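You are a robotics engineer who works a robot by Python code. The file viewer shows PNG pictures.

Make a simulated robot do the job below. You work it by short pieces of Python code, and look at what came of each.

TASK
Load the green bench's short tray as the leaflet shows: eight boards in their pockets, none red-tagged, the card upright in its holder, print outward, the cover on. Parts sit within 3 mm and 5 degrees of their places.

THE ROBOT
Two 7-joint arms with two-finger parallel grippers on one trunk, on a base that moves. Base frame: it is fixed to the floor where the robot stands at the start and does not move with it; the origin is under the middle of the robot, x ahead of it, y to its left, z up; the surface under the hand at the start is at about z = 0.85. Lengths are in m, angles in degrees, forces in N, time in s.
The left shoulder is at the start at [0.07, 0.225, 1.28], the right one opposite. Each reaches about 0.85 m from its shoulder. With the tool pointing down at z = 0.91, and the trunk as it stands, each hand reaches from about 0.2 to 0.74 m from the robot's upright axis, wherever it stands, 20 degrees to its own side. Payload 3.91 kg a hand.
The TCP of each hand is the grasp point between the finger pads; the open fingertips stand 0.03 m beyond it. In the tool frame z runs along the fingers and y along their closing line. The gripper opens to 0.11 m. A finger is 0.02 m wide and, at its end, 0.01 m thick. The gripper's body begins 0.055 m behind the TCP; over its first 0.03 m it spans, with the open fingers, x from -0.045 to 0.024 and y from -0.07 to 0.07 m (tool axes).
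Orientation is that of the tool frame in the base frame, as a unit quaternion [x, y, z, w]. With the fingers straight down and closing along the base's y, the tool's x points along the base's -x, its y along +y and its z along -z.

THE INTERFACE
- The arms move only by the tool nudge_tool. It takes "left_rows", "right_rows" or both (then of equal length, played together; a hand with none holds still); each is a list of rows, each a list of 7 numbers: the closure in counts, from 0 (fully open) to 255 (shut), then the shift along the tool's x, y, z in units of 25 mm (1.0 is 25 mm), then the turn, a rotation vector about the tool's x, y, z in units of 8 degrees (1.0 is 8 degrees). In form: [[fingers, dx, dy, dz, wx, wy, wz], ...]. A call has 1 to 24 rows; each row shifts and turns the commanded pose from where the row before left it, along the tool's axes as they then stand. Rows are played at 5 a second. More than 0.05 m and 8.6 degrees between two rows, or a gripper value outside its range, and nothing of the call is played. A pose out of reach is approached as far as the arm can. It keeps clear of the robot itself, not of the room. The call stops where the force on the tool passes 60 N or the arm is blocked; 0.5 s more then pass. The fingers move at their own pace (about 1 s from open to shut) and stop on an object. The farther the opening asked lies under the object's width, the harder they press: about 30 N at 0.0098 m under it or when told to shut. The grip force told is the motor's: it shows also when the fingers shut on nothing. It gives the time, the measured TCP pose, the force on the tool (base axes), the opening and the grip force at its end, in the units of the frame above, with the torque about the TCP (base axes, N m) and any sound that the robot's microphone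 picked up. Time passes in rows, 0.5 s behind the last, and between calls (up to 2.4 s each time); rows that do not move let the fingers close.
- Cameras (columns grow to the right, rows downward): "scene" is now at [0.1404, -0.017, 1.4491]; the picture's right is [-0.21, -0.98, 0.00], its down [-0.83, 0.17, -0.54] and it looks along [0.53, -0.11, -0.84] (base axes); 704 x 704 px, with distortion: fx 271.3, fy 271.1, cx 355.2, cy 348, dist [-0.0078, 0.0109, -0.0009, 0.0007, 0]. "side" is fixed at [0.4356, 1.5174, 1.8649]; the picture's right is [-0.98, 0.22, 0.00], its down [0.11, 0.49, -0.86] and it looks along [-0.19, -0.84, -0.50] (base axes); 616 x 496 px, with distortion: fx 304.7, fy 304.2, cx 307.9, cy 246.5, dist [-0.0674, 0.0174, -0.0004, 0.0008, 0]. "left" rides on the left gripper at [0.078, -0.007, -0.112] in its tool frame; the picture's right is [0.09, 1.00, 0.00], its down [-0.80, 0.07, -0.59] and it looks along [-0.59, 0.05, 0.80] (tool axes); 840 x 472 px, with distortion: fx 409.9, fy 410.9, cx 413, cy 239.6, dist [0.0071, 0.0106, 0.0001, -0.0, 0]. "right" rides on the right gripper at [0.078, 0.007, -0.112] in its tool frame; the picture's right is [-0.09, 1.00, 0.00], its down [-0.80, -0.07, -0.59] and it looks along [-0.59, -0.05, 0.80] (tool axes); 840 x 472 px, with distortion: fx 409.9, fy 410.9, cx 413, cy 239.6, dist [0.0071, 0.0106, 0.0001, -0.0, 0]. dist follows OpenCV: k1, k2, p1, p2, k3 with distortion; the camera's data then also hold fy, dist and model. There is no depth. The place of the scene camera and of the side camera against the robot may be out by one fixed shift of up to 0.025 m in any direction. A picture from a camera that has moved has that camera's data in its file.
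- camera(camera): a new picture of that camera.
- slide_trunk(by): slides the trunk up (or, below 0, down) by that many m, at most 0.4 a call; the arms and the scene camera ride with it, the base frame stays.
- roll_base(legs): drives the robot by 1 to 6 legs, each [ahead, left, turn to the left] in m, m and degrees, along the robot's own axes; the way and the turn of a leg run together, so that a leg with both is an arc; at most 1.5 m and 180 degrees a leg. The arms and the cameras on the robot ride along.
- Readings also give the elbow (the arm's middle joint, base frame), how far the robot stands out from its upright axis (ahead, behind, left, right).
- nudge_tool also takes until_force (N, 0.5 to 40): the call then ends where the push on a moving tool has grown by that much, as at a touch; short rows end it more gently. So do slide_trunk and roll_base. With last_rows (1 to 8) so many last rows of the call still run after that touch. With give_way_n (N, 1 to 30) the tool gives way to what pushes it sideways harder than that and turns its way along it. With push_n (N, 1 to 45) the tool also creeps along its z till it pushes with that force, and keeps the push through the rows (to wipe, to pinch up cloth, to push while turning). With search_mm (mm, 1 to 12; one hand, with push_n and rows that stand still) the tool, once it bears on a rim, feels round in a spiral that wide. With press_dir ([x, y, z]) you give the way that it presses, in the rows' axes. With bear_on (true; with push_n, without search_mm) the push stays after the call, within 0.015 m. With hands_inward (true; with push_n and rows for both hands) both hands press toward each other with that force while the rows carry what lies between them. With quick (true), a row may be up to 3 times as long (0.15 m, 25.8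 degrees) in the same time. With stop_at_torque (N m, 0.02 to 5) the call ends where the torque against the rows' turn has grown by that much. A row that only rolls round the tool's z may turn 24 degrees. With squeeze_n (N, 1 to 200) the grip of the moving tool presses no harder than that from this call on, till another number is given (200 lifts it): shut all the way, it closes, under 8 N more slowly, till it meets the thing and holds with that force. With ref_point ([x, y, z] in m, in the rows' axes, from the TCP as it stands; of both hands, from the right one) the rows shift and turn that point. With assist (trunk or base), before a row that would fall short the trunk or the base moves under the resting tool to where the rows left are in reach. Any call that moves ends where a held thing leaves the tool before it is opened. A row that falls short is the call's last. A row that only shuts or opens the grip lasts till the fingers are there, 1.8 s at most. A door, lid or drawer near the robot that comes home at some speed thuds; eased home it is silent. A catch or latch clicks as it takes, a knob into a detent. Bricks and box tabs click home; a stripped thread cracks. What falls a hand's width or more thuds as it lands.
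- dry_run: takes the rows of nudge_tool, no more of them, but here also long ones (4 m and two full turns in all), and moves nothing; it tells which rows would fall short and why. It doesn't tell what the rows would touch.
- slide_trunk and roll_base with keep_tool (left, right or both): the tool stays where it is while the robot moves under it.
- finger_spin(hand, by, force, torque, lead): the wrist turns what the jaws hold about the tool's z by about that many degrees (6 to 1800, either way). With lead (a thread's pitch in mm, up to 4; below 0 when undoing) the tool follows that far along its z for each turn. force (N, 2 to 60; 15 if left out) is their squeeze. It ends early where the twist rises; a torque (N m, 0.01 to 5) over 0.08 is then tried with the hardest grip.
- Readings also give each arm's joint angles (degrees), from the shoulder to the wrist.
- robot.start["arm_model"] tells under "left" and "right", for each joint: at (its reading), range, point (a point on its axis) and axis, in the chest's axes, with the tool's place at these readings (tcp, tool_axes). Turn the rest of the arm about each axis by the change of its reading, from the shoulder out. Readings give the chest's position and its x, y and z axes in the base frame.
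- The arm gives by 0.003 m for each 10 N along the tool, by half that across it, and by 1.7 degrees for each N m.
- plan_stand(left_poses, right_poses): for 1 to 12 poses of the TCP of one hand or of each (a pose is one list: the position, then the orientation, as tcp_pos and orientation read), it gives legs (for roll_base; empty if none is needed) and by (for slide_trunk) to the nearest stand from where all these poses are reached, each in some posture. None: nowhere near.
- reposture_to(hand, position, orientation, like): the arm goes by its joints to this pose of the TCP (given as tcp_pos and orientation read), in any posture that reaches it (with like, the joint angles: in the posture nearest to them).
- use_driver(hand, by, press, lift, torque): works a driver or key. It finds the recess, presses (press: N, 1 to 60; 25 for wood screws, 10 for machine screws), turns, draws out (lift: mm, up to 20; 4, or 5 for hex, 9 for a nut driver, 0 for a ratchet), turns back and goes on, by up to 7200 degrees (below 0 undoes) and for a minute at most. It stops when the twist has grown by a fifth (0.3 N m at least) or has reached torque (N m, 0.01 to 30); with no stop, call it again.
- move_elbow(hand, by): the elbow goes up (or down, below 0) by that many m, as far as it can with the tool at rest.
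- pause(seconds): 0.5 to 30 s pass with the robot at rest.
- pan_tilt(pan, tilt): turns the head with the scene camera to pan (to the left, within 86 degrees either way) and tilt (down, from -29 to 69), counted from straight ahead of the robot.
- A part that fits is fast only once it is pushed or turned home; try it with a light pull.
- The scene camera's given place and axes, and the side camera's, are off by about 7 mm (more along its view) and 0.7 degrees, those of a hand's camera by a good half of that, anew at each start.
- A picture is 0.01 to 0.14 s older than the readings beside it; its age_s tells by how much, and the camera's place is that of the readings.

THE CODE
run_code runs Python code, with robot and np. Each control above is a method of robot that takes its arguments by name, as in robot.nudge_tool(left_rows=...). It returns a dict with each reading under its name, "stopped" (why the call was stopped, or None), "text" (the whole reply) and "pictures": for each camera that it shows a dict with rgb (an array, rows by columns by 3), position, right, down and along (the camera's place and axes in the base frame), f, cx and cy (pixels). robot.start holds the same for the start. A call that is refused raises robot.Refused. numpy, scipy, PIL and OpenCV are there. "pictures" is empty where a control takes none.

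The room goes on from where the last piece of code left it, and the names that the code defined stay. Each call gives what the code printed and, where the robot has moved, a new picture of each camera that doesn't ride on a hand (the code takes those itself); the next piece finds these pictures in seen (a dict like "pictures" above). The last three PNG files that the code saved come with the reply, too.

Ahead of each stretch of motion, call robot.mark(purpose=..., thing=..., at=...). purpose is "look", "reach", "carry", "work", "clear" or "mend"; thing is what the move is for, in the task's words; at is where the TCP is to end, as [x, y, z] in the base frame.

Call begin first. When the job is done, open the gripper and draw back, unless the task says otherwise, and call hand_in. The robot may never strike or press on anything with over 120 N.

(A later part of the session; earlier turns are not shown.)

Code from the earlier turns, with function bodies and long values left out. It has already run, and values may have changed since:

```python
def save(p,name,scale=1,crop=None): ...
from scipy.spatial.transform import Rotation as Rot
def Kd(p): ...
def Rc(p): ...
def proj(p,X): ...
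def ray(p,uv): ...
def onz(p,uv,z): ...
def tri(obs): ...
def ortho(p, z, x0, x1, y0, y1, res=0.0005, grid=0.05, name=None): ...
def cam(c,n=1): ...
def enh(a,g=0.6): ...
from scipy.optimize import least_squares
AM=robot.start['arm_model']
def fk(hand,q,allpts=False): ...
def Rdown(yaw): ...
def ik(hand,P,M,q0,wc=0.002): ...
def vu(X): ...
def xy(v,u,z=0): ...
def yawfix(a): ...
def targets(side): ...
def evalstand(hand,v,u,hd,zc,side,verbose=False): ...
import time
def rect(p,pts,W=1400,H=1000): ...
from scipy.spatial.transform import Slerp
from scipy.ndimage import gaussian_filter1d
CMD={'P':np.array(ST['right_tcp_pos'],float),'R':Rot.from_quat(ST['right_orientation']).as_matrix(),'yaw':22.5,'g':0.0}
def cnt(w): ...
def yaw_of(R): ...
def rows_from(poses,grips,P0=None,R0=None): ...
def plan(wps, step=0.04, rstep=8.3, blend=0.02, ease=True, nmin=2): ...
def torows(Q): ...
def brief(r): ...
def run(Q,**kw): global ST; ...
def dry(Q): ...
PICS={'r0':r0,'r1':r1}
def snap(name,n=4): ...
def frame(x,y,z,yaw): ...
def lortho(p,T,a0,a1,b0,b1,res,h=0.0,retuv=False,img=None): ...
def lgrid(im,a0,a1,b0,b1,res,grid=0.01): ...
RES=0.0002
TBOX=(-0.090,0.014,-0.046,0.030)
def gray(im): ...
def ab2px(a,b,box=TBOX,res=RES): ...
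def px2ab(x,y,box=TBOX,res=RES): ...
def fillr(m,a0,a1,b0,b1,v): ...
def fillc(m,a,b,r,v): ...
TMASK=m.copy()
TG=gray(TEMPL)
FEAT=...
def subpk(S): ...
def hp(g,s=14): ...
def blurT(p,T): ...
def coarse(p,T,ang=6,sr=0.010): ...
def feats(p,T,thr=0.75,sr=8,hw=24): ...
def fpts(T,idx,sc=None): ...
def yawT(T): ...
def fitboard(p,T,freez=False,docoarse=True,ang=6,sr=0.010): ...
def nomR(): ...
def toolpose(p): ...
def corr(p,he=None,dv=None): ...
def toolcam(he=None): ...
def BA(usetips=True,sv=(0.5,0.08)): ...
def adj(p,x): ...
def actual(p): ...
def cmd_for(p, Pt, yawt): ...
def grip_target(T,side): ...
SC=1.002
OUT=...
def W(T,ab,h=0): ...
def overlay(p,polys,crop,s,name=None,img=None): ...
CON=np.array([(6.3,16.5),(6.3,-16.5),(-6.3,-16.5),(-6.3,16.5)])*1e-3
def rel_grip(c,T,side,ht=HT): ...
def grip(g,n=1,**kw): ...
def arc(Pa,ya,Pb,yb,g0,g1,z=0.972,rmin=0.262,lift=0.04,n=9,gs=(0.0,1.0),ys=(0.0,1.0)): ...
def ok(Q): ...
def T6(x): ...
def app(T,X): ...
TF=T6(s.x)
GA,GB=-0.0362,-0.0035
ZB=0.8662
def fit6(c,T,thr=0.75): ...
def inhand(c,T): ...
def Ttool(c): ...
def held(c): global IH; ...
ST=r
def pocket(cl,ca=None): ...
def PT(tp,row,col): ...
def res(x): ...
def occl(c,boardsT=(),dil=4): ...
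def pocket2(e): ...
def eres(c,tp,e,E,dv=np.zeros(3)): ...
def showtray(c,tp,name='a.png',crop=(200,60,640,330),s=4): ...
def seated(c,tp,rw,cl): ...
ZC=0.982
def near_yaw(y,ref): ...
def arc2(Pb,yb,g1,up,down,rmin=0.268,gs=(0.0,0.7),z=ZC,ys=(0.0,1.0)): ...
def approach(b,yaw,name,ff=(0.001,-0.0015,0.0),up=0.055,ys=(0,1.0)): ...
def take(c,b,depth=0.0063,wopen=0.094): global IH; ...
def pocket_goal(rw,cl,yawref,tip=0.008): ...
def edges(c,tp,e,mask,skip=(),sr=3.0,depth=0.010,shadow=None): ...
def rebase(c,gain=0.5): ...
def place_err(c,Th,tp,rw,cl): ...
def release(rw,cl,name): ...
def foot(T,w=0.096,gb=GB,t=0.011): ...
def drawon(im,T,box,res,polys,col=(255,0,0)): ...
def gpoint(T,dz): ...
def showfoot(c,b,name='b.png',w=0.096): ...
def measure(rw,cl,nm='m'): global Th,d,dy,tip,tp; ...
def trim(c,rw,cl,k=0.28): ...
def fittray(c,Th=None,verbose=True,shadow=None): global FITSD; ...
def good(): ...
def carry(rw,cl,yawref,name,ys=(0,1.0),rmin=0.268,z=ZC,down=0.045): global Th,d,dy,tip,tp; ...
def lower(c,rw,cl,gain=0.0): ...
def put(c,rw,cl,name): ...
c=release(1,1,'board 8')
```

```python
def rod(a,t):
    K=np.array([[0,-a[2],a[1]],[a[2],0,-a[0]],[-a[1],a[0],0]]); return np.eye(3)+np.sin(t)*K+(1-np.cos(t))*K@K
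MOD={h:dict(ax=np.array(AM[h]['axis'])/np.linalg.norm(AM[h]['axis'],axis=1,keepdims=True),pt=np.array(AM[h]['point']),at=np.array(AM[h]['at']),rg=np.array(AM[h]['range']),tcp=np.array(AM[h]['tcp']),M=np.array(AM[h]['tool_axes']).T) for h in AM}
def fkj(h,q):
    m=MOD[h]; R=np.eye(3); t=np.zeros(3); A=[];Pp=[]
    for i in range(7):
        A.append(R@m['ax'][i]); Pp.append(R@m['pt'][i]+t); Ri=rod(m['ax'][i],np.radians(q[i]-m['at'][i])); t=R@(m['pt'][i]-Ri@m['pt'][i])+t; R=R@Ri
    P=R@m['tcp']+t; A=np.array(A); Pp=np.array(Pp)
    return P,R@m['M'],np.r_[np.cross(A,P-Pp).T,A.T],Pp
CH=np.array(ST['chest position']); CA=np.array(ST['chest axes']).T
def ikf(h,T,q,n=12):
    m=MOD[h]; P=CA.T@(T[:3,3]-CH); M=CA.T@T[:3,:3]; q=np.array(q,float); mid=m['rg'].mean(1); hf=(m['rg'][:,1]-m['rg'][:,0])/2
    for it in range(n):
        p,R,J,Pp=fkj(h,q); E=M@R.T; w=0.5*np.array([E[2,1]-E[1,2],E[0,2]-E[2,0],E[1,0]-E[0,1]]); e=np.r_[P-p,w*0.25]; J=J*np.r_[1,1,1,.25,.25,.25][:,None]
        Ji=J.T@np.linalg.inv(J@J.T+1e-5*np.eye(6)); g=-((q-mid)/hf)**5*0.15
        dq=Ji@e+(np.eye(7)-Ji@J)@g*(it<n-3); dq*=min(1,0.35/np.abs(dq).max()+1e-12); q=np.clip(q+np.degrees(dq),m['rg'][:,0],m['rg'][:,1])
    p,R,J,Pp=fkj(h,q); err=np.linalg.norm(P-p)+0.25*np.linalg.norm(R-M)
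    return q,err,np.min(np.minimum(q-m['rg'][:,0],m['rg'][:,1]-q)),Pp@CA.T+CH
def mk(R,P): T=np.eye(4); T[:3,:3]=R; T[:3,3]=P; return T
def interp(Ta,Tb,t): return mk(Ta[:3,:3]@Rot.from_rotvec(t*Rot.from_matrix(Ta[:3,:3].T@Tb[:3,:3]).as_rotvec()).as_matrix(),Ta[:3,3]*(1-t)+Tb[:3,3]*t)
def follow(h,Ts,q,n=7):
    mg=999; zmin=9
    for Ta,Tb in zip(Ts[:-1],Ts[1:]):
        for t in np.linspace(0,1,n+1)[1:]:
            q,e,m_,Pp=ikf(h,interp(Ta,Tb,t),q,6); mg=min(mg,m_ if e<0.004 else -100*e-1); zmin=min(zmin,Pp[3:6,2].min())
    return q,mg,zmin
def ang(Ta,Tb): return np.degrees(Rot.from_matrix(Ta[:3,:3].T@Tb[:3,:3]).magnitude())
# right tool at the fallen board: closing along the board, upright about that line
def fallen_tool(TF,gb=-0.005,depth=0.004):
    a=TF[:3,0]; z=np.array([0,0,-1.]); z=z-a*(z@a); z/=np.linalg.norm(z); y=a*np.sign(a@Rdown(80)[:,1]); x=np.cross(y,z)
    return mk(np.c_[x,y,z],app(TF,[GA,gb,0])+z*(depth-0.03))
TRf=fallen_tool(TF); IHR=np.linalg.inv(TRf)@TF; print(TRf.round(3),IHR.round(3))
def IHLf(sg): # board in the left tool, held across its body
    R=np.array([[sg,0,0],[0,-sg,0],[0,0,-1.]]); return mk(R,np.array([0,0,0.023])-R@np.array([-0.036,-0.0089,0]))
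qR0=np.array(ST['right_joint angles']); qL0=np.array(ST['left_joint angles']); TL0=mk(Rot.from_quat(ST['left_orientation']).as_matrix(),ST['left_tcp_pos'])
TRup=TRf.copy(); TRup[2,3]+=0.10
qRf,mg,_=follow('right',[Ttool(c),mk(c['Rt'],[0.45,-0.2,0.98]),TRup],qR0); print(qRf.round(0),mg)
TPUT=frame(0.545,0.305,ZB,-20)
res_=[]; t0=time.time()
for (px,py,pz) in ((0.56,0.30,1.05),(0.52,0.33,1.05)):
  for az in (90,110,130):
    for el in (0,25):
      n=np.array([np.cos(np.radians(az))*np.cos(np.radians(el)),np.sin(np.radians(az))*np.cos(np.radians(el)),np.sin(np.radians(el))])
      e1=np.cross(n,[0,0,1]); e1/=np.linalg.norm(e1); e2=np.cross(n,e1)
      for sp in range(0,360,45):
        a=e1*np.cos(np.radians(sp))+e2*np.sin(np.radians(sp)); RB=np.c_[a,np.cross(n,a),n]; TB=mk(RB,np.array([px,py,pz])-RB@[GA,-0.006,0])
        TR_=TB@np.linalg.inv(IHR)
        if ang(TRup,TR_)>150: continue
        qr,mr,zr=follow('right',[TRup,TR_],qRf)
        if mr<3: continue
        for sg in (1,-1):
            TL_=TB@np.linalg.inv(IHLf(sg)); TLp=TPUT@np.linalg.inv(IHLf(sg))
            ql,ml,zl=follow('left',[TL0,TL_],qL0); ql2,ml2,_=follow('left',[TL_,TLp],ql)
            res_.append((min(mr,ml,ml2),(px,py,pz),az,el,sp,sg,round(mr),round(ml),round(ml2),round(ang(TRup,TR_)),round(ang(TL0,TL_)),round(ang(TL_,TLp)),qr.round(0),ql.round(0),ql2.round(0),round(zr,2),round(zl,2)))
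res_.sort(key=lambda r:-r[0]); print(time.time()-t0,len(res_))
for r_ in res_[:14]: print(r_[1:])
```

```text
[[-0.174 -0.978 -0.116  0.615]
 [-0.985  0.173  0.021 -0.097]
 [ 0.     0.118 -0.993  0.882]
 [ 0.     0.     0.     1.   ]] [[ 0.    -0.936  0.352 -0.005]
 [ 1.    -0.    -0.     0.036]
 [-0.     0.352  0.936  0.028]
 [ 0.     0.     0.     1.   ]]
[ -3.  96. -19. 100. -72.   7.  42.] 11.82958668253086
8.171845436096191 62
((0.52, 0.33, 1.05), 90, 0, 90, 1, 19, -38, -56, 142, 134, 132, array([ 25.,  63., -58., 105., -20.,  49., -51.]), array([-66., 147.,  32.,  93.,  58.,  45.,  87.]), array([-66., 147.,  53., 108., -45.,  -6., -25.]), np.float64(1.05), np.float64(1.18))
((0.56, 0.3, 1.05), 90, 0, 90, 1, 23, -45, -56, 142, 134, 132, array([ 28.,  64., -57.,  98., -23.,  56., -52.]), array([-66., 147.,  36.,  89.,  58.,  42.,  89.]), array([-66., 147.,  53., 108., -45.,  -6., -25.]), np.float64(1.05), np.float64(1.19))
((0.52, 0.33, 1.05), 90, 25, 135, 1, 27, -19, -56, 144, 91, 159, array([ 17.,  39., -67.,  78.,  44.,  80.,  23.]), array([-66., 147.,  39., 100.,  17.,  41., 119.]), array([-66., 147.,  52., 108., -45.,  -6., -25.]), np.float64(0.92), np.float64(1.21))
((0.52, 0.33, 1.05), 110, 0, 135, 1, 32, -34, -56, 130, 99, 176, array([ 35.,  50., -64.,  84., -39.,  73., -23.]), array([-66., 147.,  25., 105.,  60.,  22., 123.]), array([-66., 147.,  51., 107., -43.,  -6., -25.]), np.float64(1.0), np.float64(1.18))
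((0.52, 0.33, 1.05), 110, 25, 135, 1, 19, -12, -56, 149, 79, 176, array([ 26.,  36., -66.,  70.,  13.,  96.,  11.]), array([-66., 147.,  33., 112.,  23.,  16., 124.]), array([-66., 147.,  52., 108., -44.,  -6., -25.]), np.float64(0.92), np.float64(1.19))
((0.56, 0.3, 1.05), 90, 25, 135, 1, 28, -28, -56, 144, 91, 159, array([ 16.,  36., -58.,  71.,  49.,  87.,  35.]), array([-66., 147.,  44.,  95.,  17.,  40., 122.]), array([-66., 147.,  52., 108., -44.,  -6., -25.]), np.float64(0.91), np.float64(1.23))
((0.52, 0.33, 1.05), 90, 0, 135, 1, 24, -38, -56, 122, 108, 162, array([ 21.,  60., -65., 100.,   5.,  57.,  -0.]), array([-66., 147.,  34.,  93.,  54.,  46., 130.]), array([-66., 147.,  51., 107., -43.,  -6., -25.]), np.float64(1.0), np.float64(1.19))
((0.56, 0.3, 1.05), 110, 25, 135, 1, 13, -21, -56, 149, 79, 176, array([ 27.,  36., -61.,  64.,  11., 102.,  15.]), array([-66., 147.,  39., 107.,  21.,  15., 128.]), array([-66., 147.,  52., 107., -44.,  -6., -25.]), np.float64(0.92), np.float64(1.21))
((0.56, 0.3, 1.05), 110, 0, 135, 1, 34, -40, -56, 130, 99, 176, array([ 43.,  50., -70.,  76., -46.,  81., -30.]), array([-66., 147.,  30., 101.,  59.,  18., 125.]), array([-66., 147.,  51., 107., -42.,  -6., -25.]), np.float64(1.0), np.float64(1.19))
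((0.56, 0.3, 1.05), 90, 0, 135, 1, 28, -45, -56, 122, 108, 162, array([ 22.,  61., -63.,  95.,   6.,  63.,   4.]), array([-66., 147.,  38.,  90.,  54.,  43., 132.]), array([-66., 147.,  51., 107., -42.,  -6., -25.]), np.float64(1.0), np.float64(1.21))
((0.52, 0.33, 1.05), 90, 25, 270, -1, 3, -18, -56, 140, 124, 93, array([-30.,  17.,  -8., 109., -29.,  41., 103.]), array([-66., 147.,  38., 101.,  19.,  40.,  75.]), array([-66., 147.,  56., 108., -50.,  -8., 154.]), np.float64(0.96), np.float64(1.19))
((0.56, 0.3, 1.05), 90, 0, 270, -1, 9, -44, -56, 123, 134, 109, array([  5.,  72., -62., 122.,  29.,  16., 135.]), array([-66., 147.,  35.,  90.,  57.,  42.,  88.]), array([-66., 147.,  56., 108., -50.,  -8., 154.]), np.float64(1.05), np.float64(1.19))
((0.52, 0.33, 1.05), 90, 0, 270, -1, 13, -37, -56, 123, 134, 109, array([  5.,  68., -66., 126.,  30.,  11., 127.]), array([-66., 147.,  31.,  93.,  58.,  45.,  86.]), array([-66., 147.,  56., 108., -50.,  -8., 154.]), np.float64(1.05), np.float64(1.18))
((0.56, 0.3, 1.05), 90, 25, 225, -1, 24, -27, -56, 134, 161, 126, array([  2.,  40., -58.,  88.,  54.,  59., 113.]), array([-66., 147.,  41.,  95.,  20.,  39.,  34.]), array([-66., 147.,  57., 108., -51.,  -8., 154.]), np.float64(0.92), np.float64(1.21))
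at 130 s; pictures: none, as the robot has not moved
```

```python
rng=np.random.default_rng(0); seeds={}
for sg in (1,-1):
    TLp=TPUT@np.linalg.inv(IHLf(sg)); sol=[]
    for k in range(40):
        rg=MOD['left']['rg']; q,e,mg,Pp=ikf('left',TLp,rng.uniform(rg[:,0],rg[:,1]),60)
        if e<0.002 and mg>5 and not any(np.abs(q-s_[0]).max()<25 for s_ in sol): sol.append((q,mg,Pp[3]))
    seeds[sg]=sol
    for q,mg,el in sol: print(sg,round(yaw_of(TLp[:3,:3])),q.round(0),round(mg),el.round(2))
res_=[]; t0=time.time()
for (px,py,pz) in ((0.56,0.30,1.05),(0.52,0.35,1.08)):
  for az in (80,100,120):
    for el in (0,20):
      n=np.array([np.cos(np.radians(az))*np.cos(np.radians(el)),np.sin(np.radians(az))*np.cos(np.radians(el)),np.sin(np.radians(el))])
      e1=np.cross(n,[0,0,1]); e1/=np.linalg.norm(e1); e2=np.cross(n,e1)
      for sp in range(0,360,30):
        a=e1*np.cos(np.radians(sp))+e2*np.sin(np.radians(sp)); RB=np.c_[a,np.cross(n,a),n]; TB=mk(RB,np.array([px,py,pz])-RB@[GA,-0.006,0])
        TR_=TB@np.linalg.inv(IHR)
        if ang(TRup,TR_)>150: continue
        qr,mr,zr=follow('right',[TRup,TR_],qRf)
        if mr<5: continue
        for sg in (1,-1):
            TL_=TB@np.linalg.inv(IHLf(sg)); TLp=TPUT@np.linalg.inv(IHLf(sg))
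            for q0,_,_ in seeds[sg]:
                ql,ml,zl=follow('left',[TLp,TL_],q0)
                res_.append((min(mr,ml,16)-0.03*(ang(TRup,TR_)+ang(TL_,TLp)),(px,py,pz),az,el,sp,sg,round(mr),round(ml),round(ang(TRup,TR_)),round(ang(TL0,TL_)),round(ang(TL_,TLp)),qr.round(0).tolist(),ql.round(0).tolist(),float(round(zr,2)),float(round(zl,2))))
res_.sort(key=lambda r:-r[0]); print(time.time()-t0,len(res_))
for r_ in res_[:20]: print(r_[1:])
```

```text
1 160 [   8.  -15.  -29.   82.  -51. -101. -140.] 8 [0.19 0.41 1.05]
1 160 [  74.   -3. -107.   77.  -71.  -12.  -51.] 13 [0.38 0.55 1.25]
1 160 [  17.   -8.  -59.   81.   59. -102.  138.] 13 [0.21 0.45 1.05]
-1 -20 [  72.   -3. -104.   77.  -73.  -14.  127.] 11 [0.38 0.55 1.24]
-1 -20 [  7.  -9. -39.  87. -15. -99.  12.] 14 [0.17 0.44 1.04]
-1 -20 [  13.   -7.  -54.   85.   38. -100.  -26.] 15 [0.19 0.45 1.05]
-1 -20 [  18.   -8.  -60.   80.   63. -103.  -45.] 12 [0.22 0.45 1.05]
23.79060411453247 441
((0.52, 0.35, 1.08), 100, 0, 240, 1, 17, 22, 109, 99, 120, [8.0, 64.0, -60.0, 119.0, 21.0, 28.0, 104.0], [68.0, 46.0, -105.0, 98.0, 6.0, 49.0, -150.0], 1.04, 1.08)
((0.52, 0.35, 1.08), 100, 0, 240, -1, 17, 23, 109, 147, 120, [8.0, 64.0, -60.0, 119.0, 21.0, 28.0, 104.0], [63.0, 47.0, -97.0, 98.0, -3.0, 49.0, 25.0], 1.04, 1.08)
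((0.56, 0.3, 1.05), 80, 0, 270, 1, 16, 25, 130, 103, 114, [11.0, 70.0, -75.0, 125.0, 42.0, 6.0, 130.0], [67.0, 21.0, -100.0, 68.0, -18.0, 71.0, -134.0], 1.05, 1.05)
((0.56, 0.3, 1.05), 80, 0, 270, -1, 16, 23, 130, 140, 114, [11.0, 70.0, -75.0, 125.0, 42.0, 6.0, 130.0], [66.0, 20.0, -95.0, 66.0, -29.0, 71.0, 38.0], 1.05, 1.05)
((0.56, 0.3, 1.05), 100, 0, 210, -1, 23, 24, 107, 168, 139, [8.0, 60.0, -57.0, 101.0, 22.0, 52.0, 83.0], [67.0, 32.0, -109.0, 86.0, 14.0, 47.0, 4.0], 0.98, 1.05)
((0.52, 0.35, 1.08), 100, 0, 210, -1, 25, 23, 107, 168, 139, [12.0, 59.0, -63.0, 110.0, 21.0, 42.0, 78.0], [69.0, 45.0, -107.0, 98.0, 8.0, 49.0, 1.0], 1.01, 1.08)
((0.56, 0.3, 1.05), 80, 0, 240, 1, 25, 22, 119, 93, 132, [13.0, 65.0, -79.0, 116.0, 49.0, 19.0, 104.0], [70.0, 20.0, -107.0, 68.0, 1.0, 72.0, -150.0], 1.01, 1.05)
((0.56, 0.3, 1.05), 80, 0, 240, -1, 25, 25, 119, 161, 132, [13.0, 65.0, -79.0, 116.0, 49.0, 19.0, 104.0], [68.0, 20.0, -101.0, 67.0, -15.0, 72.0, 18.0], 1.01, 1.05)
((0.52, 0.35, 1.08), 80, 0, 240, 1, 16, 19, 119, 93, 132, [13.0, 59.0, -80.0, 124.0, 47.0, 11.0, 94.0], [73.0, 34.0, -107.0, 82.0, -4.0, 72.0, -153.0], 1.04, 1.08)
((0.52, 0.35, 1.08), 80, 0, 240, -1, 16, 24, 119, 161, 132, [13.0, 59.0, -80.0, 124.0, 47.0, 11.0, 94.0], [70.0, 34.0, -99.0, 81.0, -20.0, 71.0, 16.0], 1.04, 1.08)
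((0.56, 0.3, 1.05), 100, 20, 210, -1, 24, 21, 127, 166, 132, [2.0, 42.0, -50.0, 86.0, 33.0, 70.0, 94.0], [78.0, 34.0, -106.0, 96.0, -12.0, 33.0, -0.0], 0.92, 1.1)
((0.52, 0.35, 1.08), 100, 20, 210, -1, 26, 20, 127, 166, 132, [8.0, 43.0, -62.0, 96.0, 36.0, 59.0, 89.0], [79.0, 48.0, -104.0, 106.0, -17.0, 35.0, -3.0], 0.95, 1.1)
((0.56, 0.3, 1.05), 120, 0, 180, 1, 19, 20, 113, 90, 145, [34.0, 45.0, -57.0, 72.0, -60.0, 81.0, 5.0], [7.0, 12.0, -22.0, 96.0, -59.0, 9.0, 103.0], 0.97, 1.03)
((0.56, 0.3, 1.05), 120, 0, 180, -1, 19, 24, 113, 175, 145, [34.0, 45.0, -57.0, 72.0, -60.0, 81.0, 5.0], [49.0, 41.0, -91.0, 101.0, 6.0, 24.0, -39.0], 0.97, 1.04)
((0.56, 0.3, 1.05), 120, 0, 180, -1, 19, 23, 113, 175, 145, [34.0, 45.0, -57.0, 72.0, -60.0, 81.0, 5.0], [13.0, 24.0, -36.0, 98.0, -44.0, 16.0, -68.0], 0.97, 1.03)
((0.56, 0.3, 1.05), 120, 0, 180, -1, 19, 20, 113, 175, 145, [34.0, 45.0, -57.0, 72.0, -60.0, 81.0, 5.0], [8.0, 16.0, -26.0, 96.0, -55.0, 11.0, -74.0], 0.97, 1.03)
((0.52, 0.35, 1.08), 120, 0, 180, 1, 22, 16, 113, 90, 145, [23.0, 44.0, -45.0, 87.0, -46.0, 67.0, 22.0], [1.0, 16.0, -11.0, 106.0, -68.0, 10.0, 108.0], 1.0, 1.03)
((0.52, 0.35, 1.08), 120, 0, 180, -1, 22, 22, 113, 175, 145, [23.0, 44.0, -45.0, 87.0, -46.0, 67.0, 22.0], [42.0, 54.0, -80.0, 111.0, -1.0, 27.0, -41.0], 1.0, 1.04)
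((0.52, 0.35, 1.08), 120, 0, 180, -1, 22, 22, 113, 175, 145, [23.0, 44.0, -45.0, 87.0, -46.0, 67.0, 22.0], [4.0, 27.0, -22.0, 108.0, -54.0, 17.0, -66.0], 1.0, 1.03)
((0.52, 0.35, 1.08), 120, 0, 180, -1, 22, 19, 113, 175, 145, [23.0, 44.0, -45.0, 87.0, -46.0, 67.0, 22.0], [1.0, 19.0, -13.0, 106.0, -65.0, 12.0, -70.0], 1.0, 1.03)
at 130 s; pictures: none, as the robot has not moved
```

```python
def gplan(T0,g0,wps,step=0.04,rstep=8.2,blend=0.025,n=None,ease=True):
    Ts=[T0]+[w[0] for w in wps]; gs=[g0]+[w[1] for w in wps]; D=[]; 
    L=[max(np.linalg.norm(a[:3,3]-b[:3,3])/step,ang(a,b)/rstep,1e-3) for a,b in zip(Ts[:-1],Ts[1:])]; s=np.r_[0,np.cumsum(L)]
    N=800; ss=np.linspace(0,s[-1],N)
    q=Slerp(s,Rot.from_matrix([T[:3,:3] for T in Ts]))(np.clip(ss,0,s[-1])).as_quat()
    for i in range(1,N):
        if q[i]@q[i-1]<0: q[i]*=-1
    D=np.c_[np.stack([np.interp(ss,s,[T[i,3] for T in Ts]) for i in range(3)],1),q,np.interp(ss,s,gs)]
    if len(wps)>1 and blend>0:
        sig=blend/step/(ss[1]-ss[0])*0.5; k=min(int(4*sig)+1,N-2); a,b=D[0].copy(),D[-1].copy()
        D=gaussian_filter1d(np.r_[2*D[0]-D[k:0:-1],D,2*D[-1]-D[-2:-k-2:-1]],sig,axis=0,mode='nearest')[k:k+N]; D[0]=a; D[-1]=b
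    RR=Rot.from_quat(D[:,3:7]); m=np.maximum(np.linalg.norm(np.diff(D[:,:3],axis=0),axis=1)/step,np.degrees((RR[:-1].inv()*RR[1:]).magnitude())/rstep)+1e-9
    s2=np.r_[0,np.cumsum(m)]; k=n or 2
    while True:
        wts=np.ones(k)
        if ease and k>=4: wts[0]=0.5; wts[-1]=0.35; wts[-2]=0.7
        elif ease: wts[-1]=0.6
        if wts.sum()>=s2[-1]: break
        k+=1
    cc=np.cumsum(wts)/wts.sum()*s2[-1]; E=np.stack([np.interp(cc,s2,D[:,i]) for i in range(8)],1)
    return [(mk(Rot.from_quat(e[3:7]).as_matrix(),e[:3]),e[7]) for e in E]
CL={'T':TL0.copy(),'g':0.0}
def TRc(): return mk(CMD['R'],CMD['P'])
def grows(T0,path): return rows_from([(T[:3,3],T[:3,:3]) for T,g in path],[g for T,g in path],T0[:3,3].copy(),T0[:3,:3].copy())
def briefL(r): print('   L tcp',r['left_tcp_pos'],'q',r['left_orientation'],'F',r['left_wrist_force'],'w',r['left_width'],'gf',r['left_grasp_force'],'J',r['left_joint angles'])
def grun(right=None,left=None,**kw):
    global ST
    a={}
    if right: a['right_rows']=grows(TRc(),right)
    if left: a['left_rows']=grows(CL['T'],left)
    r=robot.nudge_tool(**a,**kw); ST=r
    if right:
        T,g=right[-1]
        if r['stopped']: T=mk(Rot.from_quat(r['right_orientation']).as_matrix(),r['right_tcp_pos'])
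        CMD.update(P=T[:3,3].copy(),R=T[:3,:3].copy(),g=g,yaw=near_yaw(yaw_of(T[:3,:3]),CMD['yaw']))
    if left:
        T,g=left[-1]
        if r['stopped']: T=mk(Rot.from_quat(r['left_orientation']).as_matrix(),r['left_tcp_pos'])
        CL.update(T=T.copy(),g=g)
    brief(r)
    if left: briefL(r)
    return r
def gok(right=None,left=None):
    a={}
    sub=lambda p:[p[i] for i in np.unique(np.linspace(0,len(p)-1,min(24,len(p))).round().astype(int))]
    if right: a['right_rows']=grows(TRc(),sub(right))
    if left: a['left_rows']=grows(CL['T'],sub(left))
    t=robot.dry_run(**a)['text']; print(len(right or left),'rows:',t); return 'every row' in t
def up(T,dz): T=T.copy(); T[2,3]+=dz; return T
def back(T,dz): return T@frame(0,0,-dz,0)
# underside template
c2=corr(PICS['p2']); ptsU=[((7.5,18.2),(104,486)),((7.5,-18.2),(222,1001)),((-18.3,20.7),(472,326)),((-58.8,20.7),(1077,129)),((-58.8,11.2),(1099,273)),((-79.7,11.2),(1418,171)),((-79.7,-12.8),(1461,532)),((-58.8,-12.8),(1152,630)),((-18.3,-38.5),(637,1161)),((-58.8,-38.5),(1203,992)),((-18.3,-18.2),(583,888)),((-50.7,14.6),(971,255)),((-25.7,-32.4),(722,1054))]
Xo=np.array([[a*1e-3*SC,b*1e-3*SC,-0.0016] for (a,b),_ in ptsU]); uv=(np.array([u for _,u in ptsU])+0.5)/8-0.5+[520,50]
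s=least_squares(lambda x:(proj(c2,app(TF@T6(x),Xo))-uv).ravel(),np.zeros(6),x_scale=[1e-3]*3+[1e-2]*3); TF=TF@T6(s.x); print(TF.round(4),np.abs(s.fun).max().round(2))
UG=gray(lortho(c2,TF@np.diag([SC,SC,1,1]),*TBOX,RES,h=-0.0016))
UM=np.zeros_like(TMASK); fillr(UM,-0.0575,-0.0195,-0.037,0.0195,1); fillr(UM,-0.078,-0.057,-0.0115,0.010,1); fillr(UM,-0.020,0.006,-0.017,0.017,1)
for a,b in [(-0.0507,0.0146),(-0.0257,-0.0324)]: fillc(UM,a,b,0.0028,0)
UF=np.array([(-50.7,14.6),(-25.7,-32.4),(0,11),(0,0),(0,-11),(-15,11),(-15,-3),(-23.5,9),(-21,-11),(-29,-21),(-25,-1),(-33,13),(-41,12),(-46,3),(-56,4),(-50,-5),(-62,0),(-40,-15),(-40,-30),(-53,-16),(-53,-29),(-46,-26)])*1e-3
def fitunder(c,T,ang_=3,sr=0.007):
    global TG,TMASK,FEAT
    keep=(TG,TMASK,FEAT); TG,TMASK,FEAT=UG,UM,UF; S=frame(0,0,-0.0016,0)
    try:
        Tu=T@S
        if sr: sc0,Tu=coarse(c,Tu,ang_,sr)
        Tu,n,e=fit6(c,Tu,0.7); Tu,n,e=fit6(c,Tu,0.7)
    finally: TG,TMASK,FEAT=keep
    return Tu@np.linalg.inv(S),n,e
TRf=fallen_tool(TF); Hf=back(TRf,0.024)
A=up(TRc(),0.055)
path=gplan(TRc(),CMD['g'],[(A,CMD['g']),(interp(mk(A[:3,:3],[0.42,-0.19,ZC]),mk(Hf[:3,:3],[0.42,-0.19,ZC]),0.4),cnt(0.097)),(mk(Hf[:3,:3],[0.59,-0.10,0.975]),cnt(0.097)),(back(Hf,0.035),cnt(0.097)),(Hf,cnt(0.097))],blend=0.03)
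print(np.array([T[:3,3] for T,g in path]).round(3).tolist()); gok(path)
```

```text
[[-0.9771  0.1234 -0.1734  0.5778]
 [ 0.1747  0.9302 -0.3229 -0.0855]
 [ 0.1214 -0.3458 -0.9304  0.8586]
 [ 0.      0.      0.      1.    ]] 0.75
[[0.256, -0.229, 0.936], [0.268, -0.227, 0.97], [0.305, -0.218, 0.975], [0.342, -0.209, 0.977], [0.38, -0.2, 0.98], [0.417, -0.19, 0.981], [0.452, -0.173, 0.981], [0.486, -0.155, 0.979], [0.52, -0.137, 0.978], [0.554, -0.119, 0.976], [0.588, -0.103, 0.971], [0.615, -0.099, 0.945], [0.62, -0.098, 0.919], [0.619, -0.098, 0.906]]
14 rows: every row is in reach
at 130 s; pictures: scene, side
```

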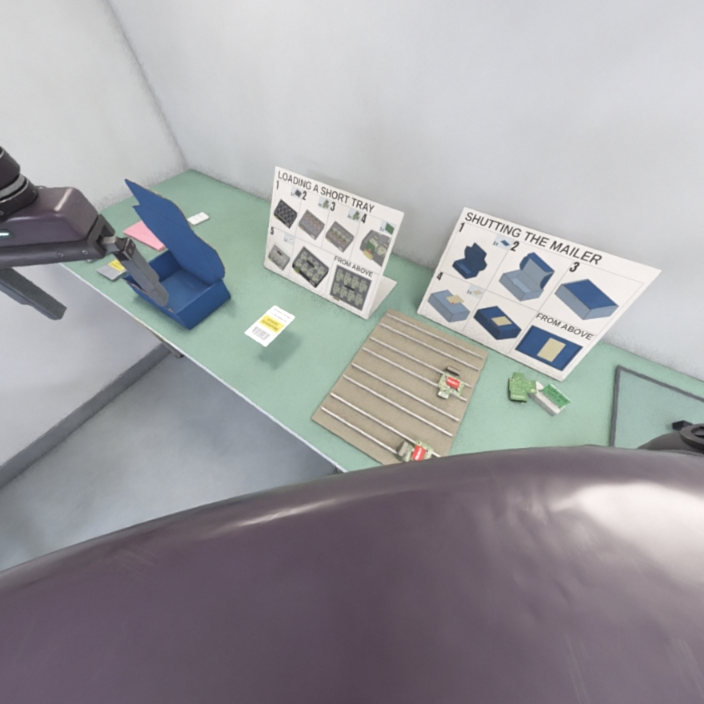

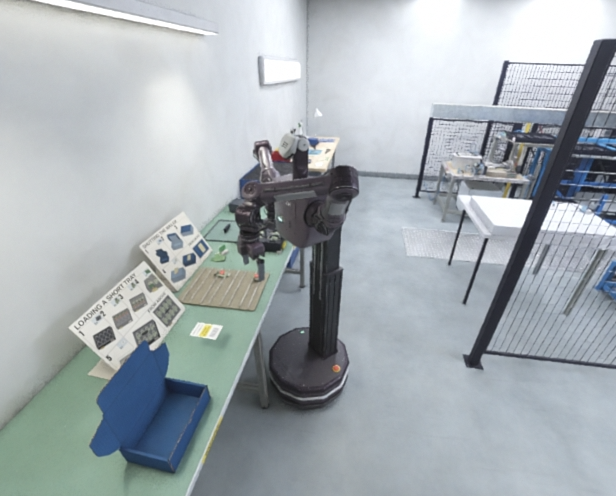

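```python
robot.mark(purpose='mend',thing='fallen board',at=[float(x) for x in TRf[:3,3]])
r=grun(path); c=corr(snap('f1',5)); save(c,'a.png',2)
TF2,n,e=fitunder(c,TF); print(TF2.round(4),n,e)
print('outline z',app(TF2,np.c_[OUT,np.zeros(12)])[:,2].round(4),'conn',app(TF2,np.c_[CON,np.full(4,0.0088)])[:,2].round(4))
print('move',(fallen_tool(TF2)[:3,3]-c['P']).round(4), ang(fallen_tool(TF2),Ttool(c)))
overlay(c,[(app(TF2,np.c_[OUT*SC,np.full(12,-0.0016)]),(255,0,0))],(240,30,580,280),5,'b.png')
```

```text
t 133.3 stop None tcp [0.6183, -0.0993, 0.9069] q [-0.638, 0.767, 0.047, -0.04] F [-0.8, -0.6, -0.2] w 0.0963 gf 0.0 J [0.9, 82.7, -24.0, 91.0, -72.7, -3.8, 34.6]
    ["right joints allow a turn about the tool's z of: [140.0, -200.0]"]
[[-0.9737  0.126  -0.1898  0.5787]
 [ 0.1832  0.9282 -0.3238 -0.0835]
 [ 0.1354 -0.35   -0.9269  0.8613]
 [ 0.      0.      0.      1.    ]] 22 0.06453227009262749
outline z [0.8559 0.8686 0.8652 0.8723 0.8668 0.8578 0.855  0.8465 0.8494 0.8461
 0.8515 0.8524] conn [0.8482 0.8597 0.858  0.8465]
move [-0.0017  0.0028 -0.0217] 0.9431117908182588
at 133 s; pictures: scene, side, a.png, b.png
```

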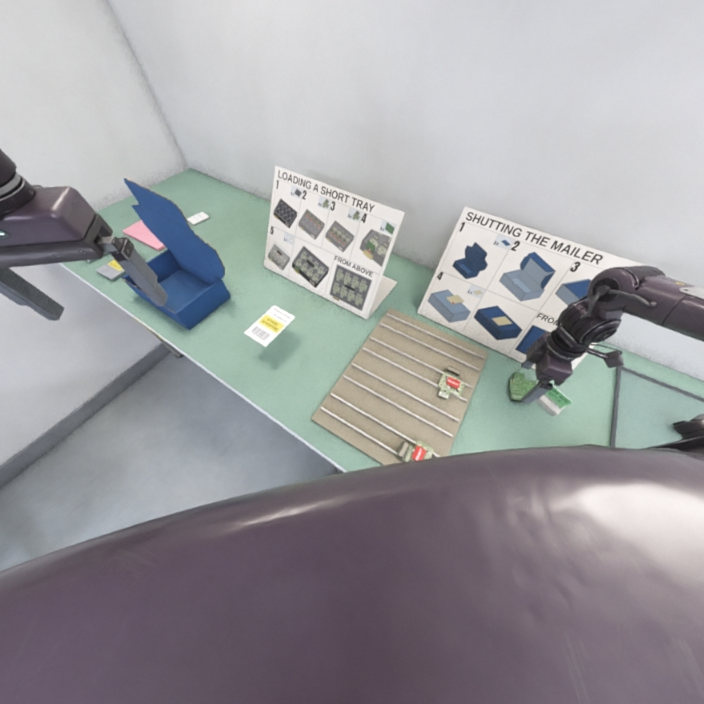

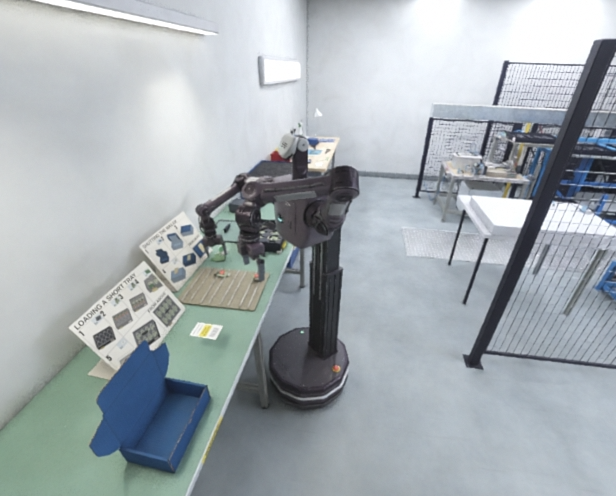

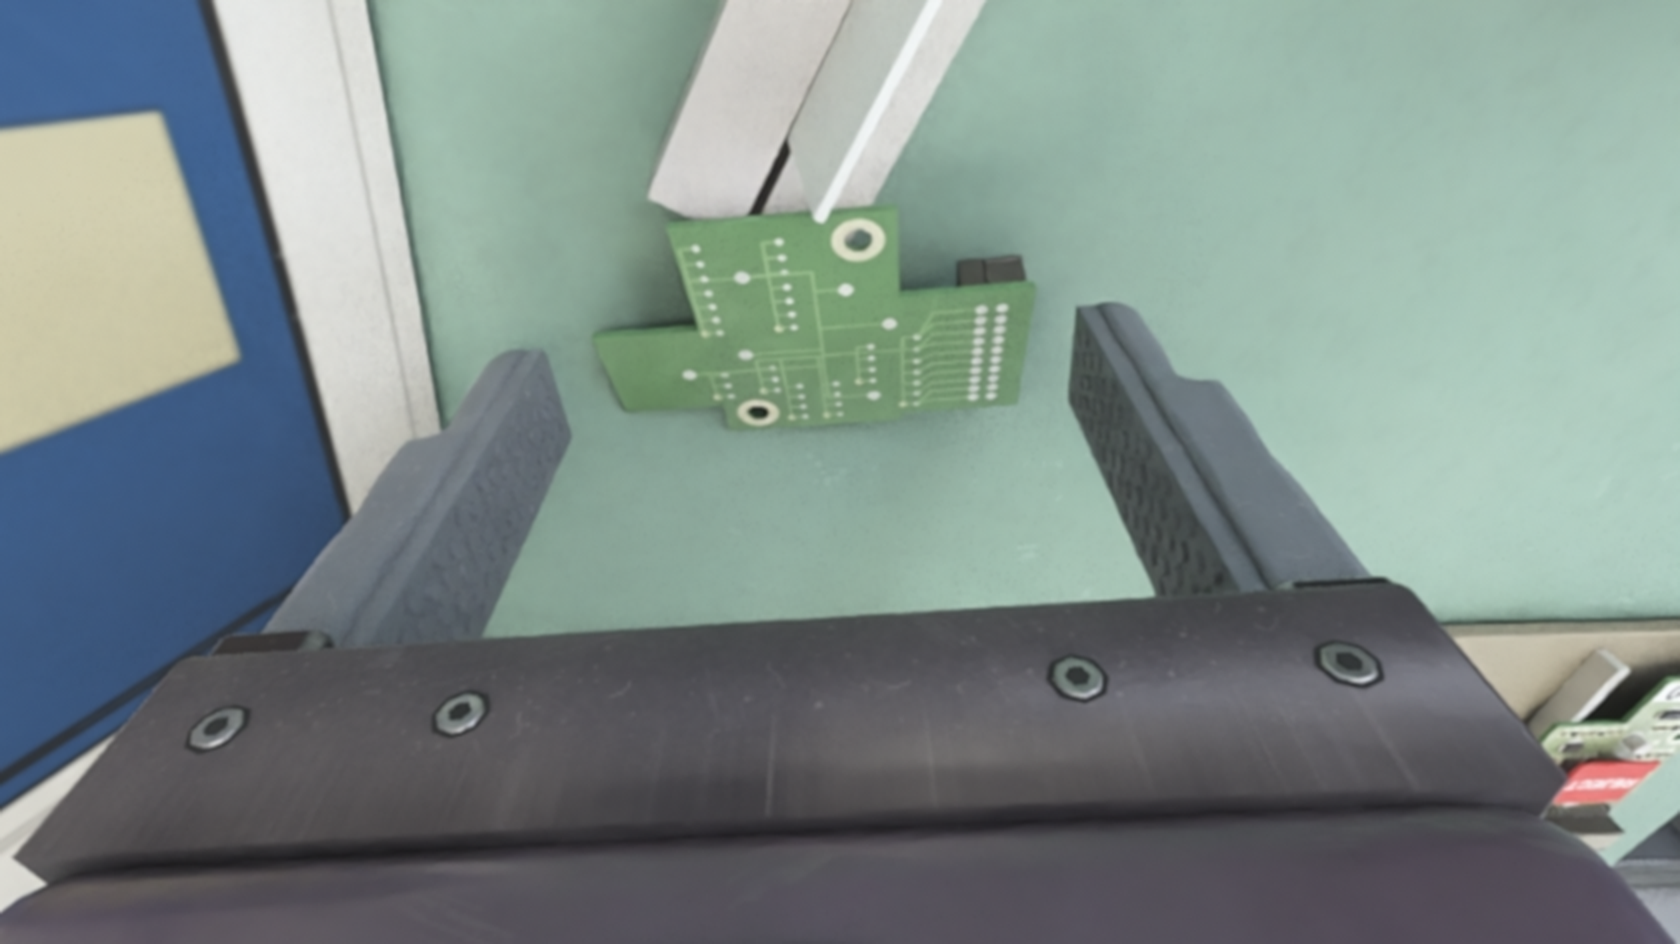

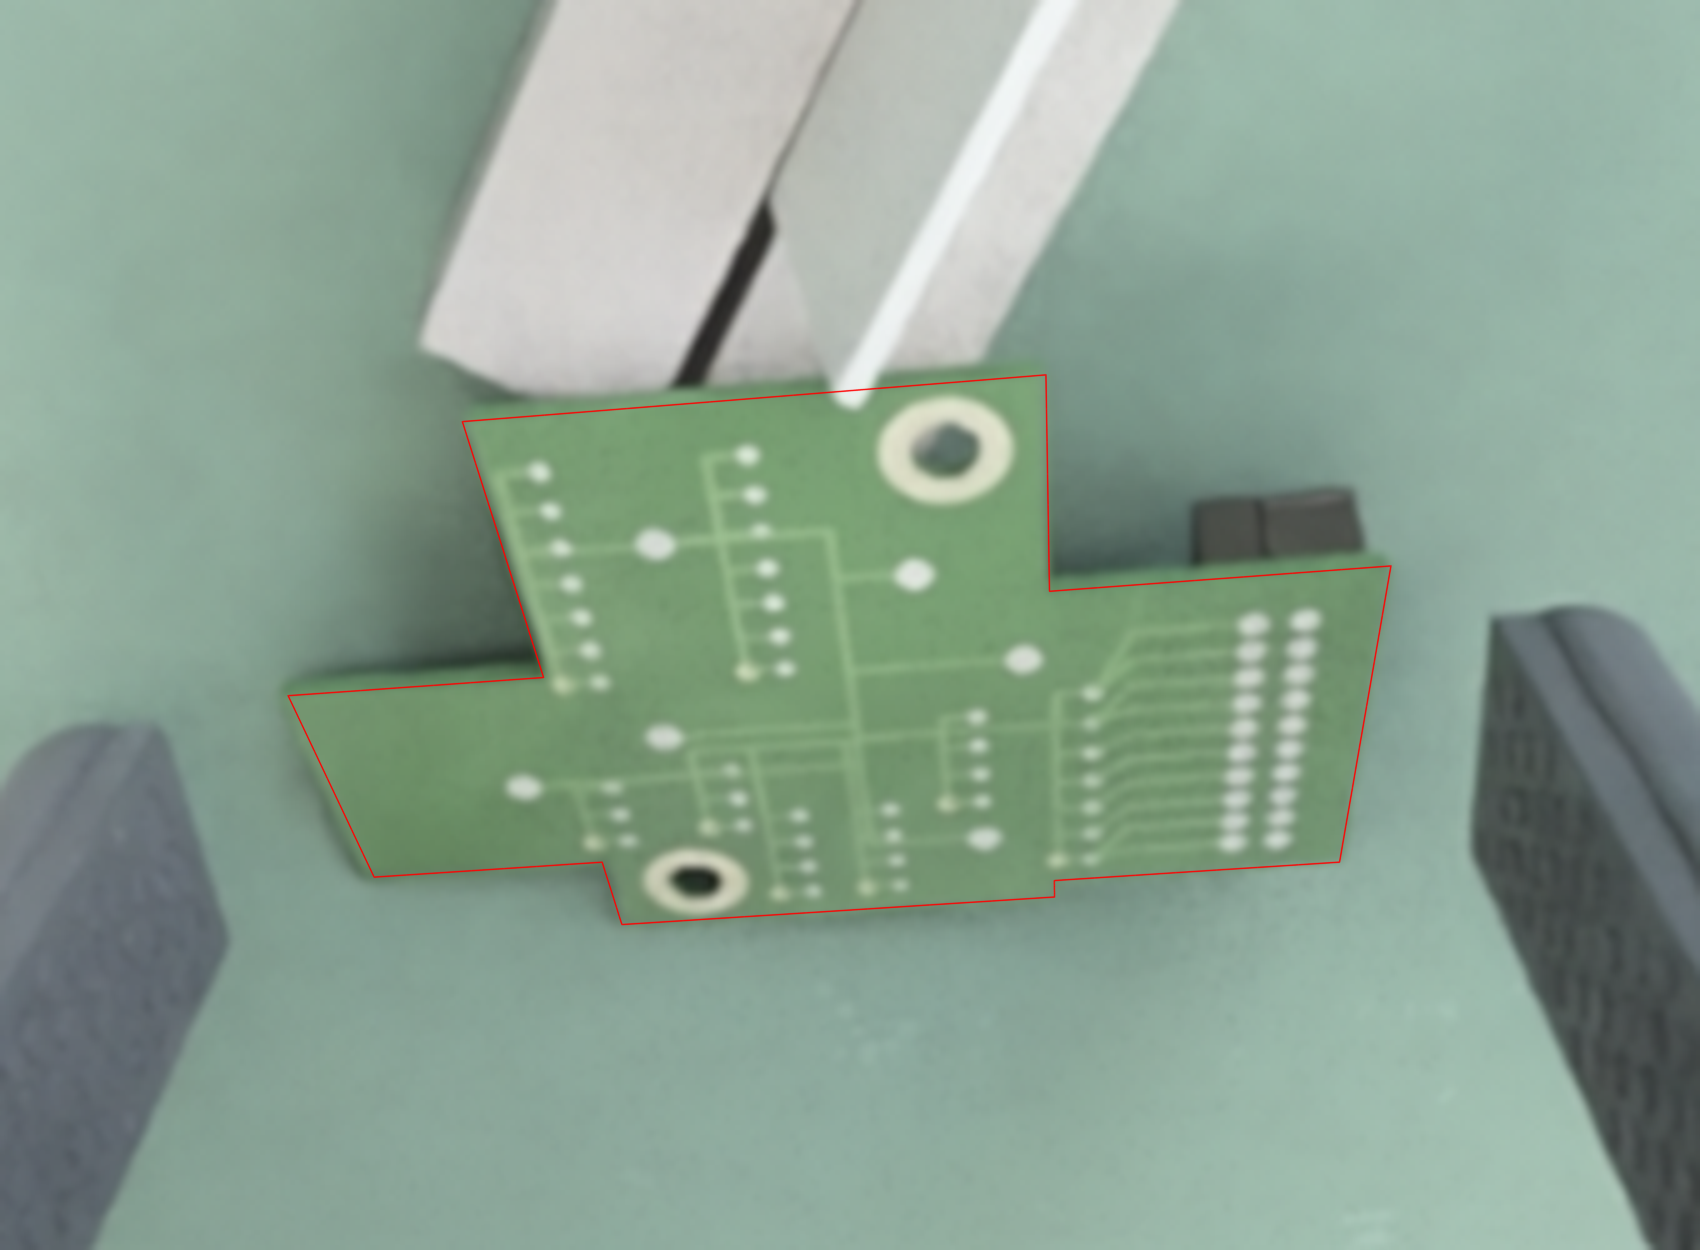

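```python
Tnow=Ttool(c); CMD['P']=c['P'].copy()
Rk=CMD['R']; a=TF2[:3,0]
dyaw=yawfix(np.degrees(np.arctan2(a[1],a[0])-np.arctan2(Tnow[1,1],Tnow[0,1]))); print('dyaw',dyaw)
Rg=Rot.from_euler('z',dyaw,degrees=True).as_matrix()@Rk
G=app(TF2,[GA,-0.006,0]); s_=(0.8828-G[2])/(-Rg[2,2]); Tg=mk(Rg,G-Rg[:,2]*s_); print(Tg[:3,3],s_)
path=[(interp(TRc(),back(Tg,0.016),1.0),CMD['g'])]+[(back(Tg,z),CMD['g']) for z in (0.010,0.006,0.004,0.003,0.002,0.001,0.0)]
r=grun(path,until_force=2.5)
c=corr(snap('f2',4)); TF3,n,e=fitunder(c,TF2,1.5,0.005); I=np.linalg.inv(Ttool(c))@TF3
print(n,e,'tab edge in tool',(app(I,[[-0.0797,-0.0128,0],[-0.0797,0,0]])*1e3).round(1),'neck edge',(app(I,[[0.0075,-0.0128,0],[0.0075,0,0]])*1e3).round(1)); save(c,'a.png',4,(200,30,640,300))
```

```text
dyaw -0.11728989127163914
[ 0.61608811 -0.09619077  0.8828    ] 0.024523442066785296
t 135.5 stop stopped in row 8 (right hand): the force on the tool changed by as much as was asked; the commanded pose now lies on the row's line, as far along as the tool got tcp [0.6167, -0.096, 0.8879] q [-0.638, 0.767, 0.046, -0.04] F [-0.6, -0.4, 1.3] w 0.0963 gf 0.0 J [1.7, 79.3, -25.2, 88.6, -72.1, -6.5, 32.8]
    ["right joints allow a turn about the tool's z of: [140.0, -200.0]", "stopped in row 8 (right hand): the force on the tool changed by as much as was asked; the commanded pose now lies on the row's line, as far along as the tool got"]
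22 0.09549006462291758 tab edge in tool [[  7.  -42.1  25.4]
 [ -4.9 -42.   29.9]] neck edge [[ 6.9 45.1 23.8]
 [-5.1 45.1 28.3]]
at 136 s; pictures: scene, side, a.png
```

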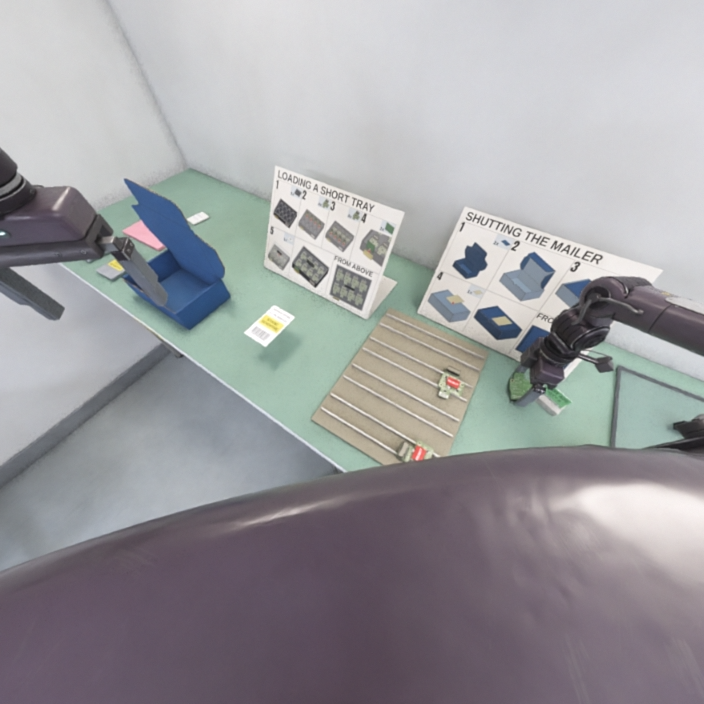

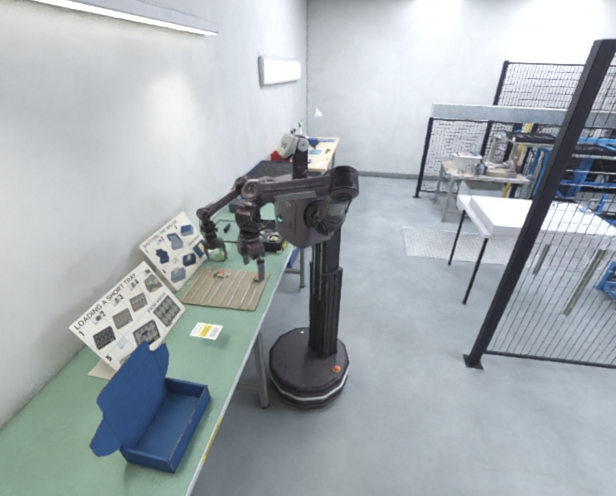

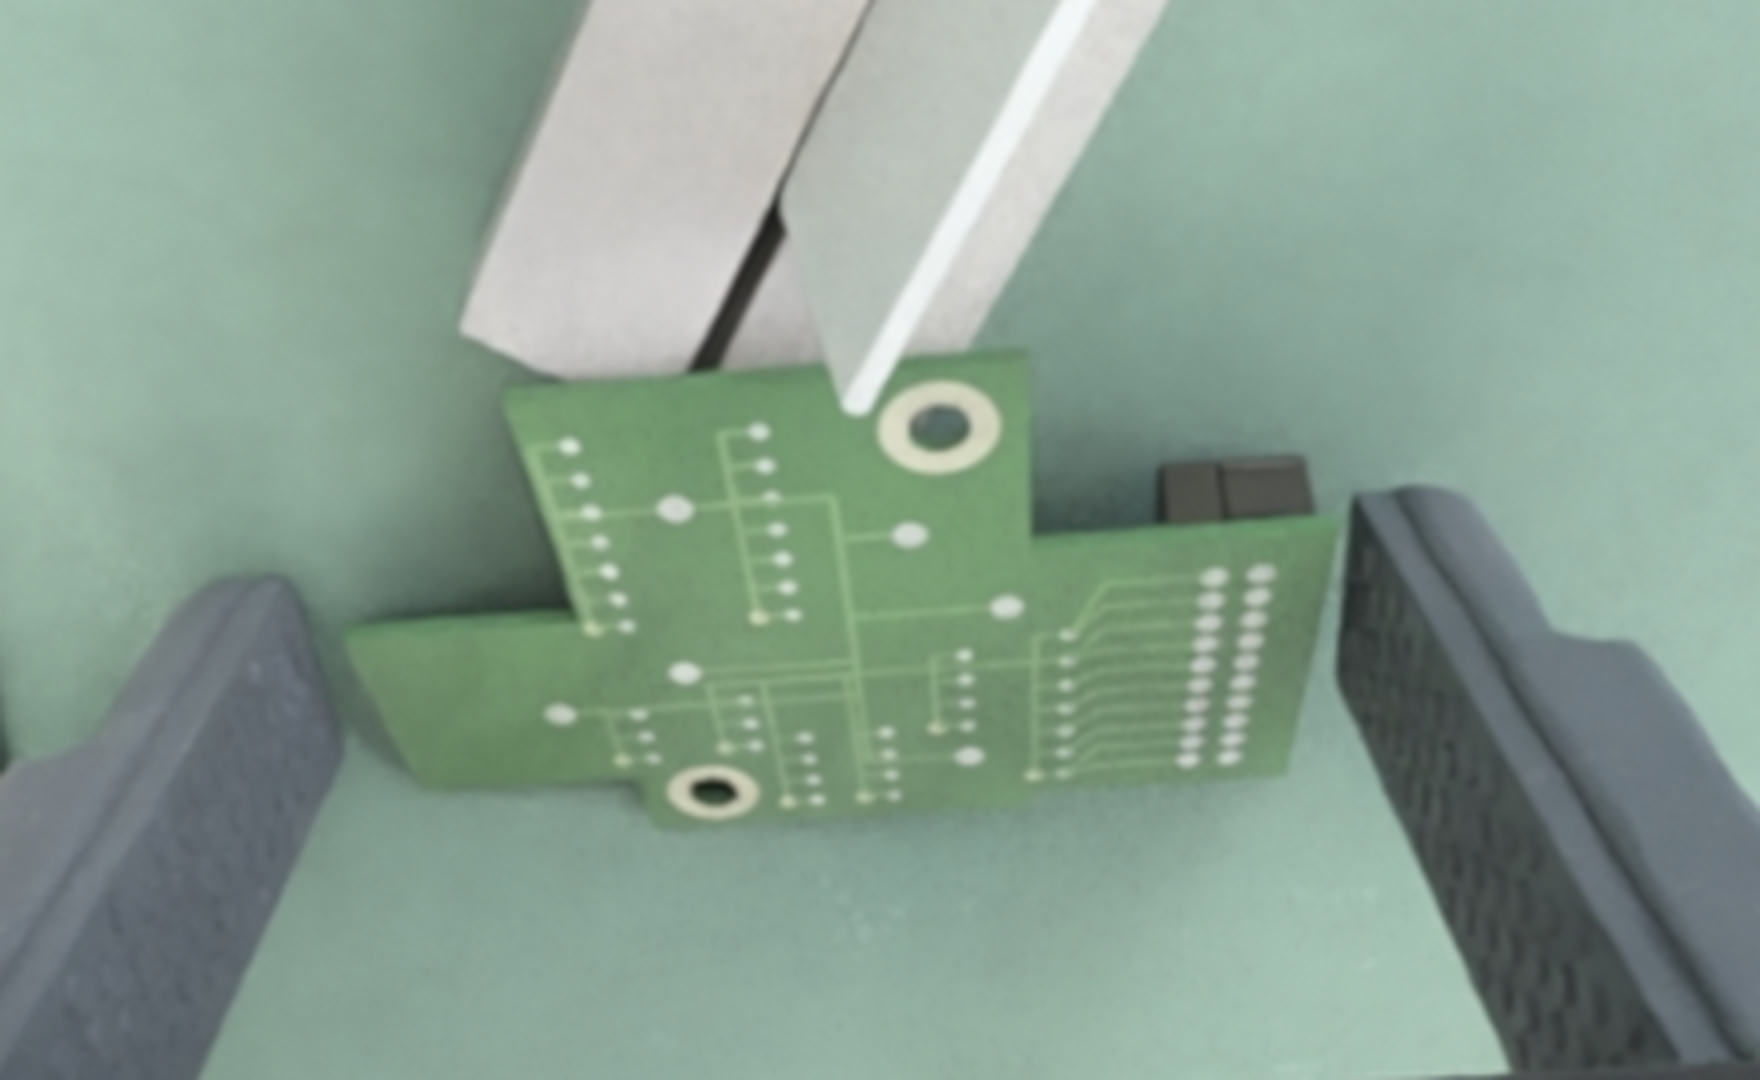

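```python
def heldU(c,I0):
    T,n,e=fitunder(c,Ttool(c)@I0,1.5,0.004); I=np.linalg.inv(Ttool(c))@T
    print(n,round(e,2),'tab',(app(I,[[-0.0797,-0.0128,0],[-0.0797,0,0]])*1e3).round(1).tolist(),'neck',(app(I,[[0.0075,-0.0128,0],[0.0075,0,0]])*1e3).round(1).tolist()); return I
r=grun([(TRc(),255)],squeeze_n=12)
I1=heldU(corr(snap('f3',3)),I)
if abs(r['right_width']-0.0873)<0.001:
    T1=TRc(); T1[:3,3]+=[0,0.001,0.005]; T2=TRc(); T2[:3,3]+=[0,0.003,0.012]
    r=grun([(T1,255),(T2,255)]); c=corr(snap('f4',3)); IHR=heldU(c,I1); save(c,'a.png',4,(200,30,640,300))
```

```text
t 136.8 stop None tcp [0.6167, -0.096, 0.8878] q [-0.639, 0.767, 0.048, -0.039] F [-0.2, 0.4, 1.1] w 0.0874 gf 11.0 J [1.9, 79.1, -25.2, 88.3, -72.4, -6.3, 32.6]
    ["right joints allow a turn about the tool's z of: [140.0, -200.0]"]
22 0.11 tab [[7.3, -43.3, 25.3], [-4.7, -43.3, 29.7]] neck [[6.4, 43.9, 23.8], [-5.6, 43.9, 28.2]]
t 137.6 stop None tcp [0.6178, -0.0934, 0.8987] q [-0.639, 0.767, 0.048, -0.039] F [1.5, -0.8, -0.6] w 0.0874 gf 11.2 J [1.8, 80.7, -24.5, 90.1, -73.1, -5.4, 34.1]
    ["right joints allow a turn about the tool's z of: [140.0, -200.0]"]
22 0.1 tab [[7.3, -43.3, 25.3], [-4.8, -43.3, 29.7]] neck [[6.4, 43.9, 23.8], [-5.6, 43.8, 28.2]]
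at 138 s; pictures: scene, side, a.png
```

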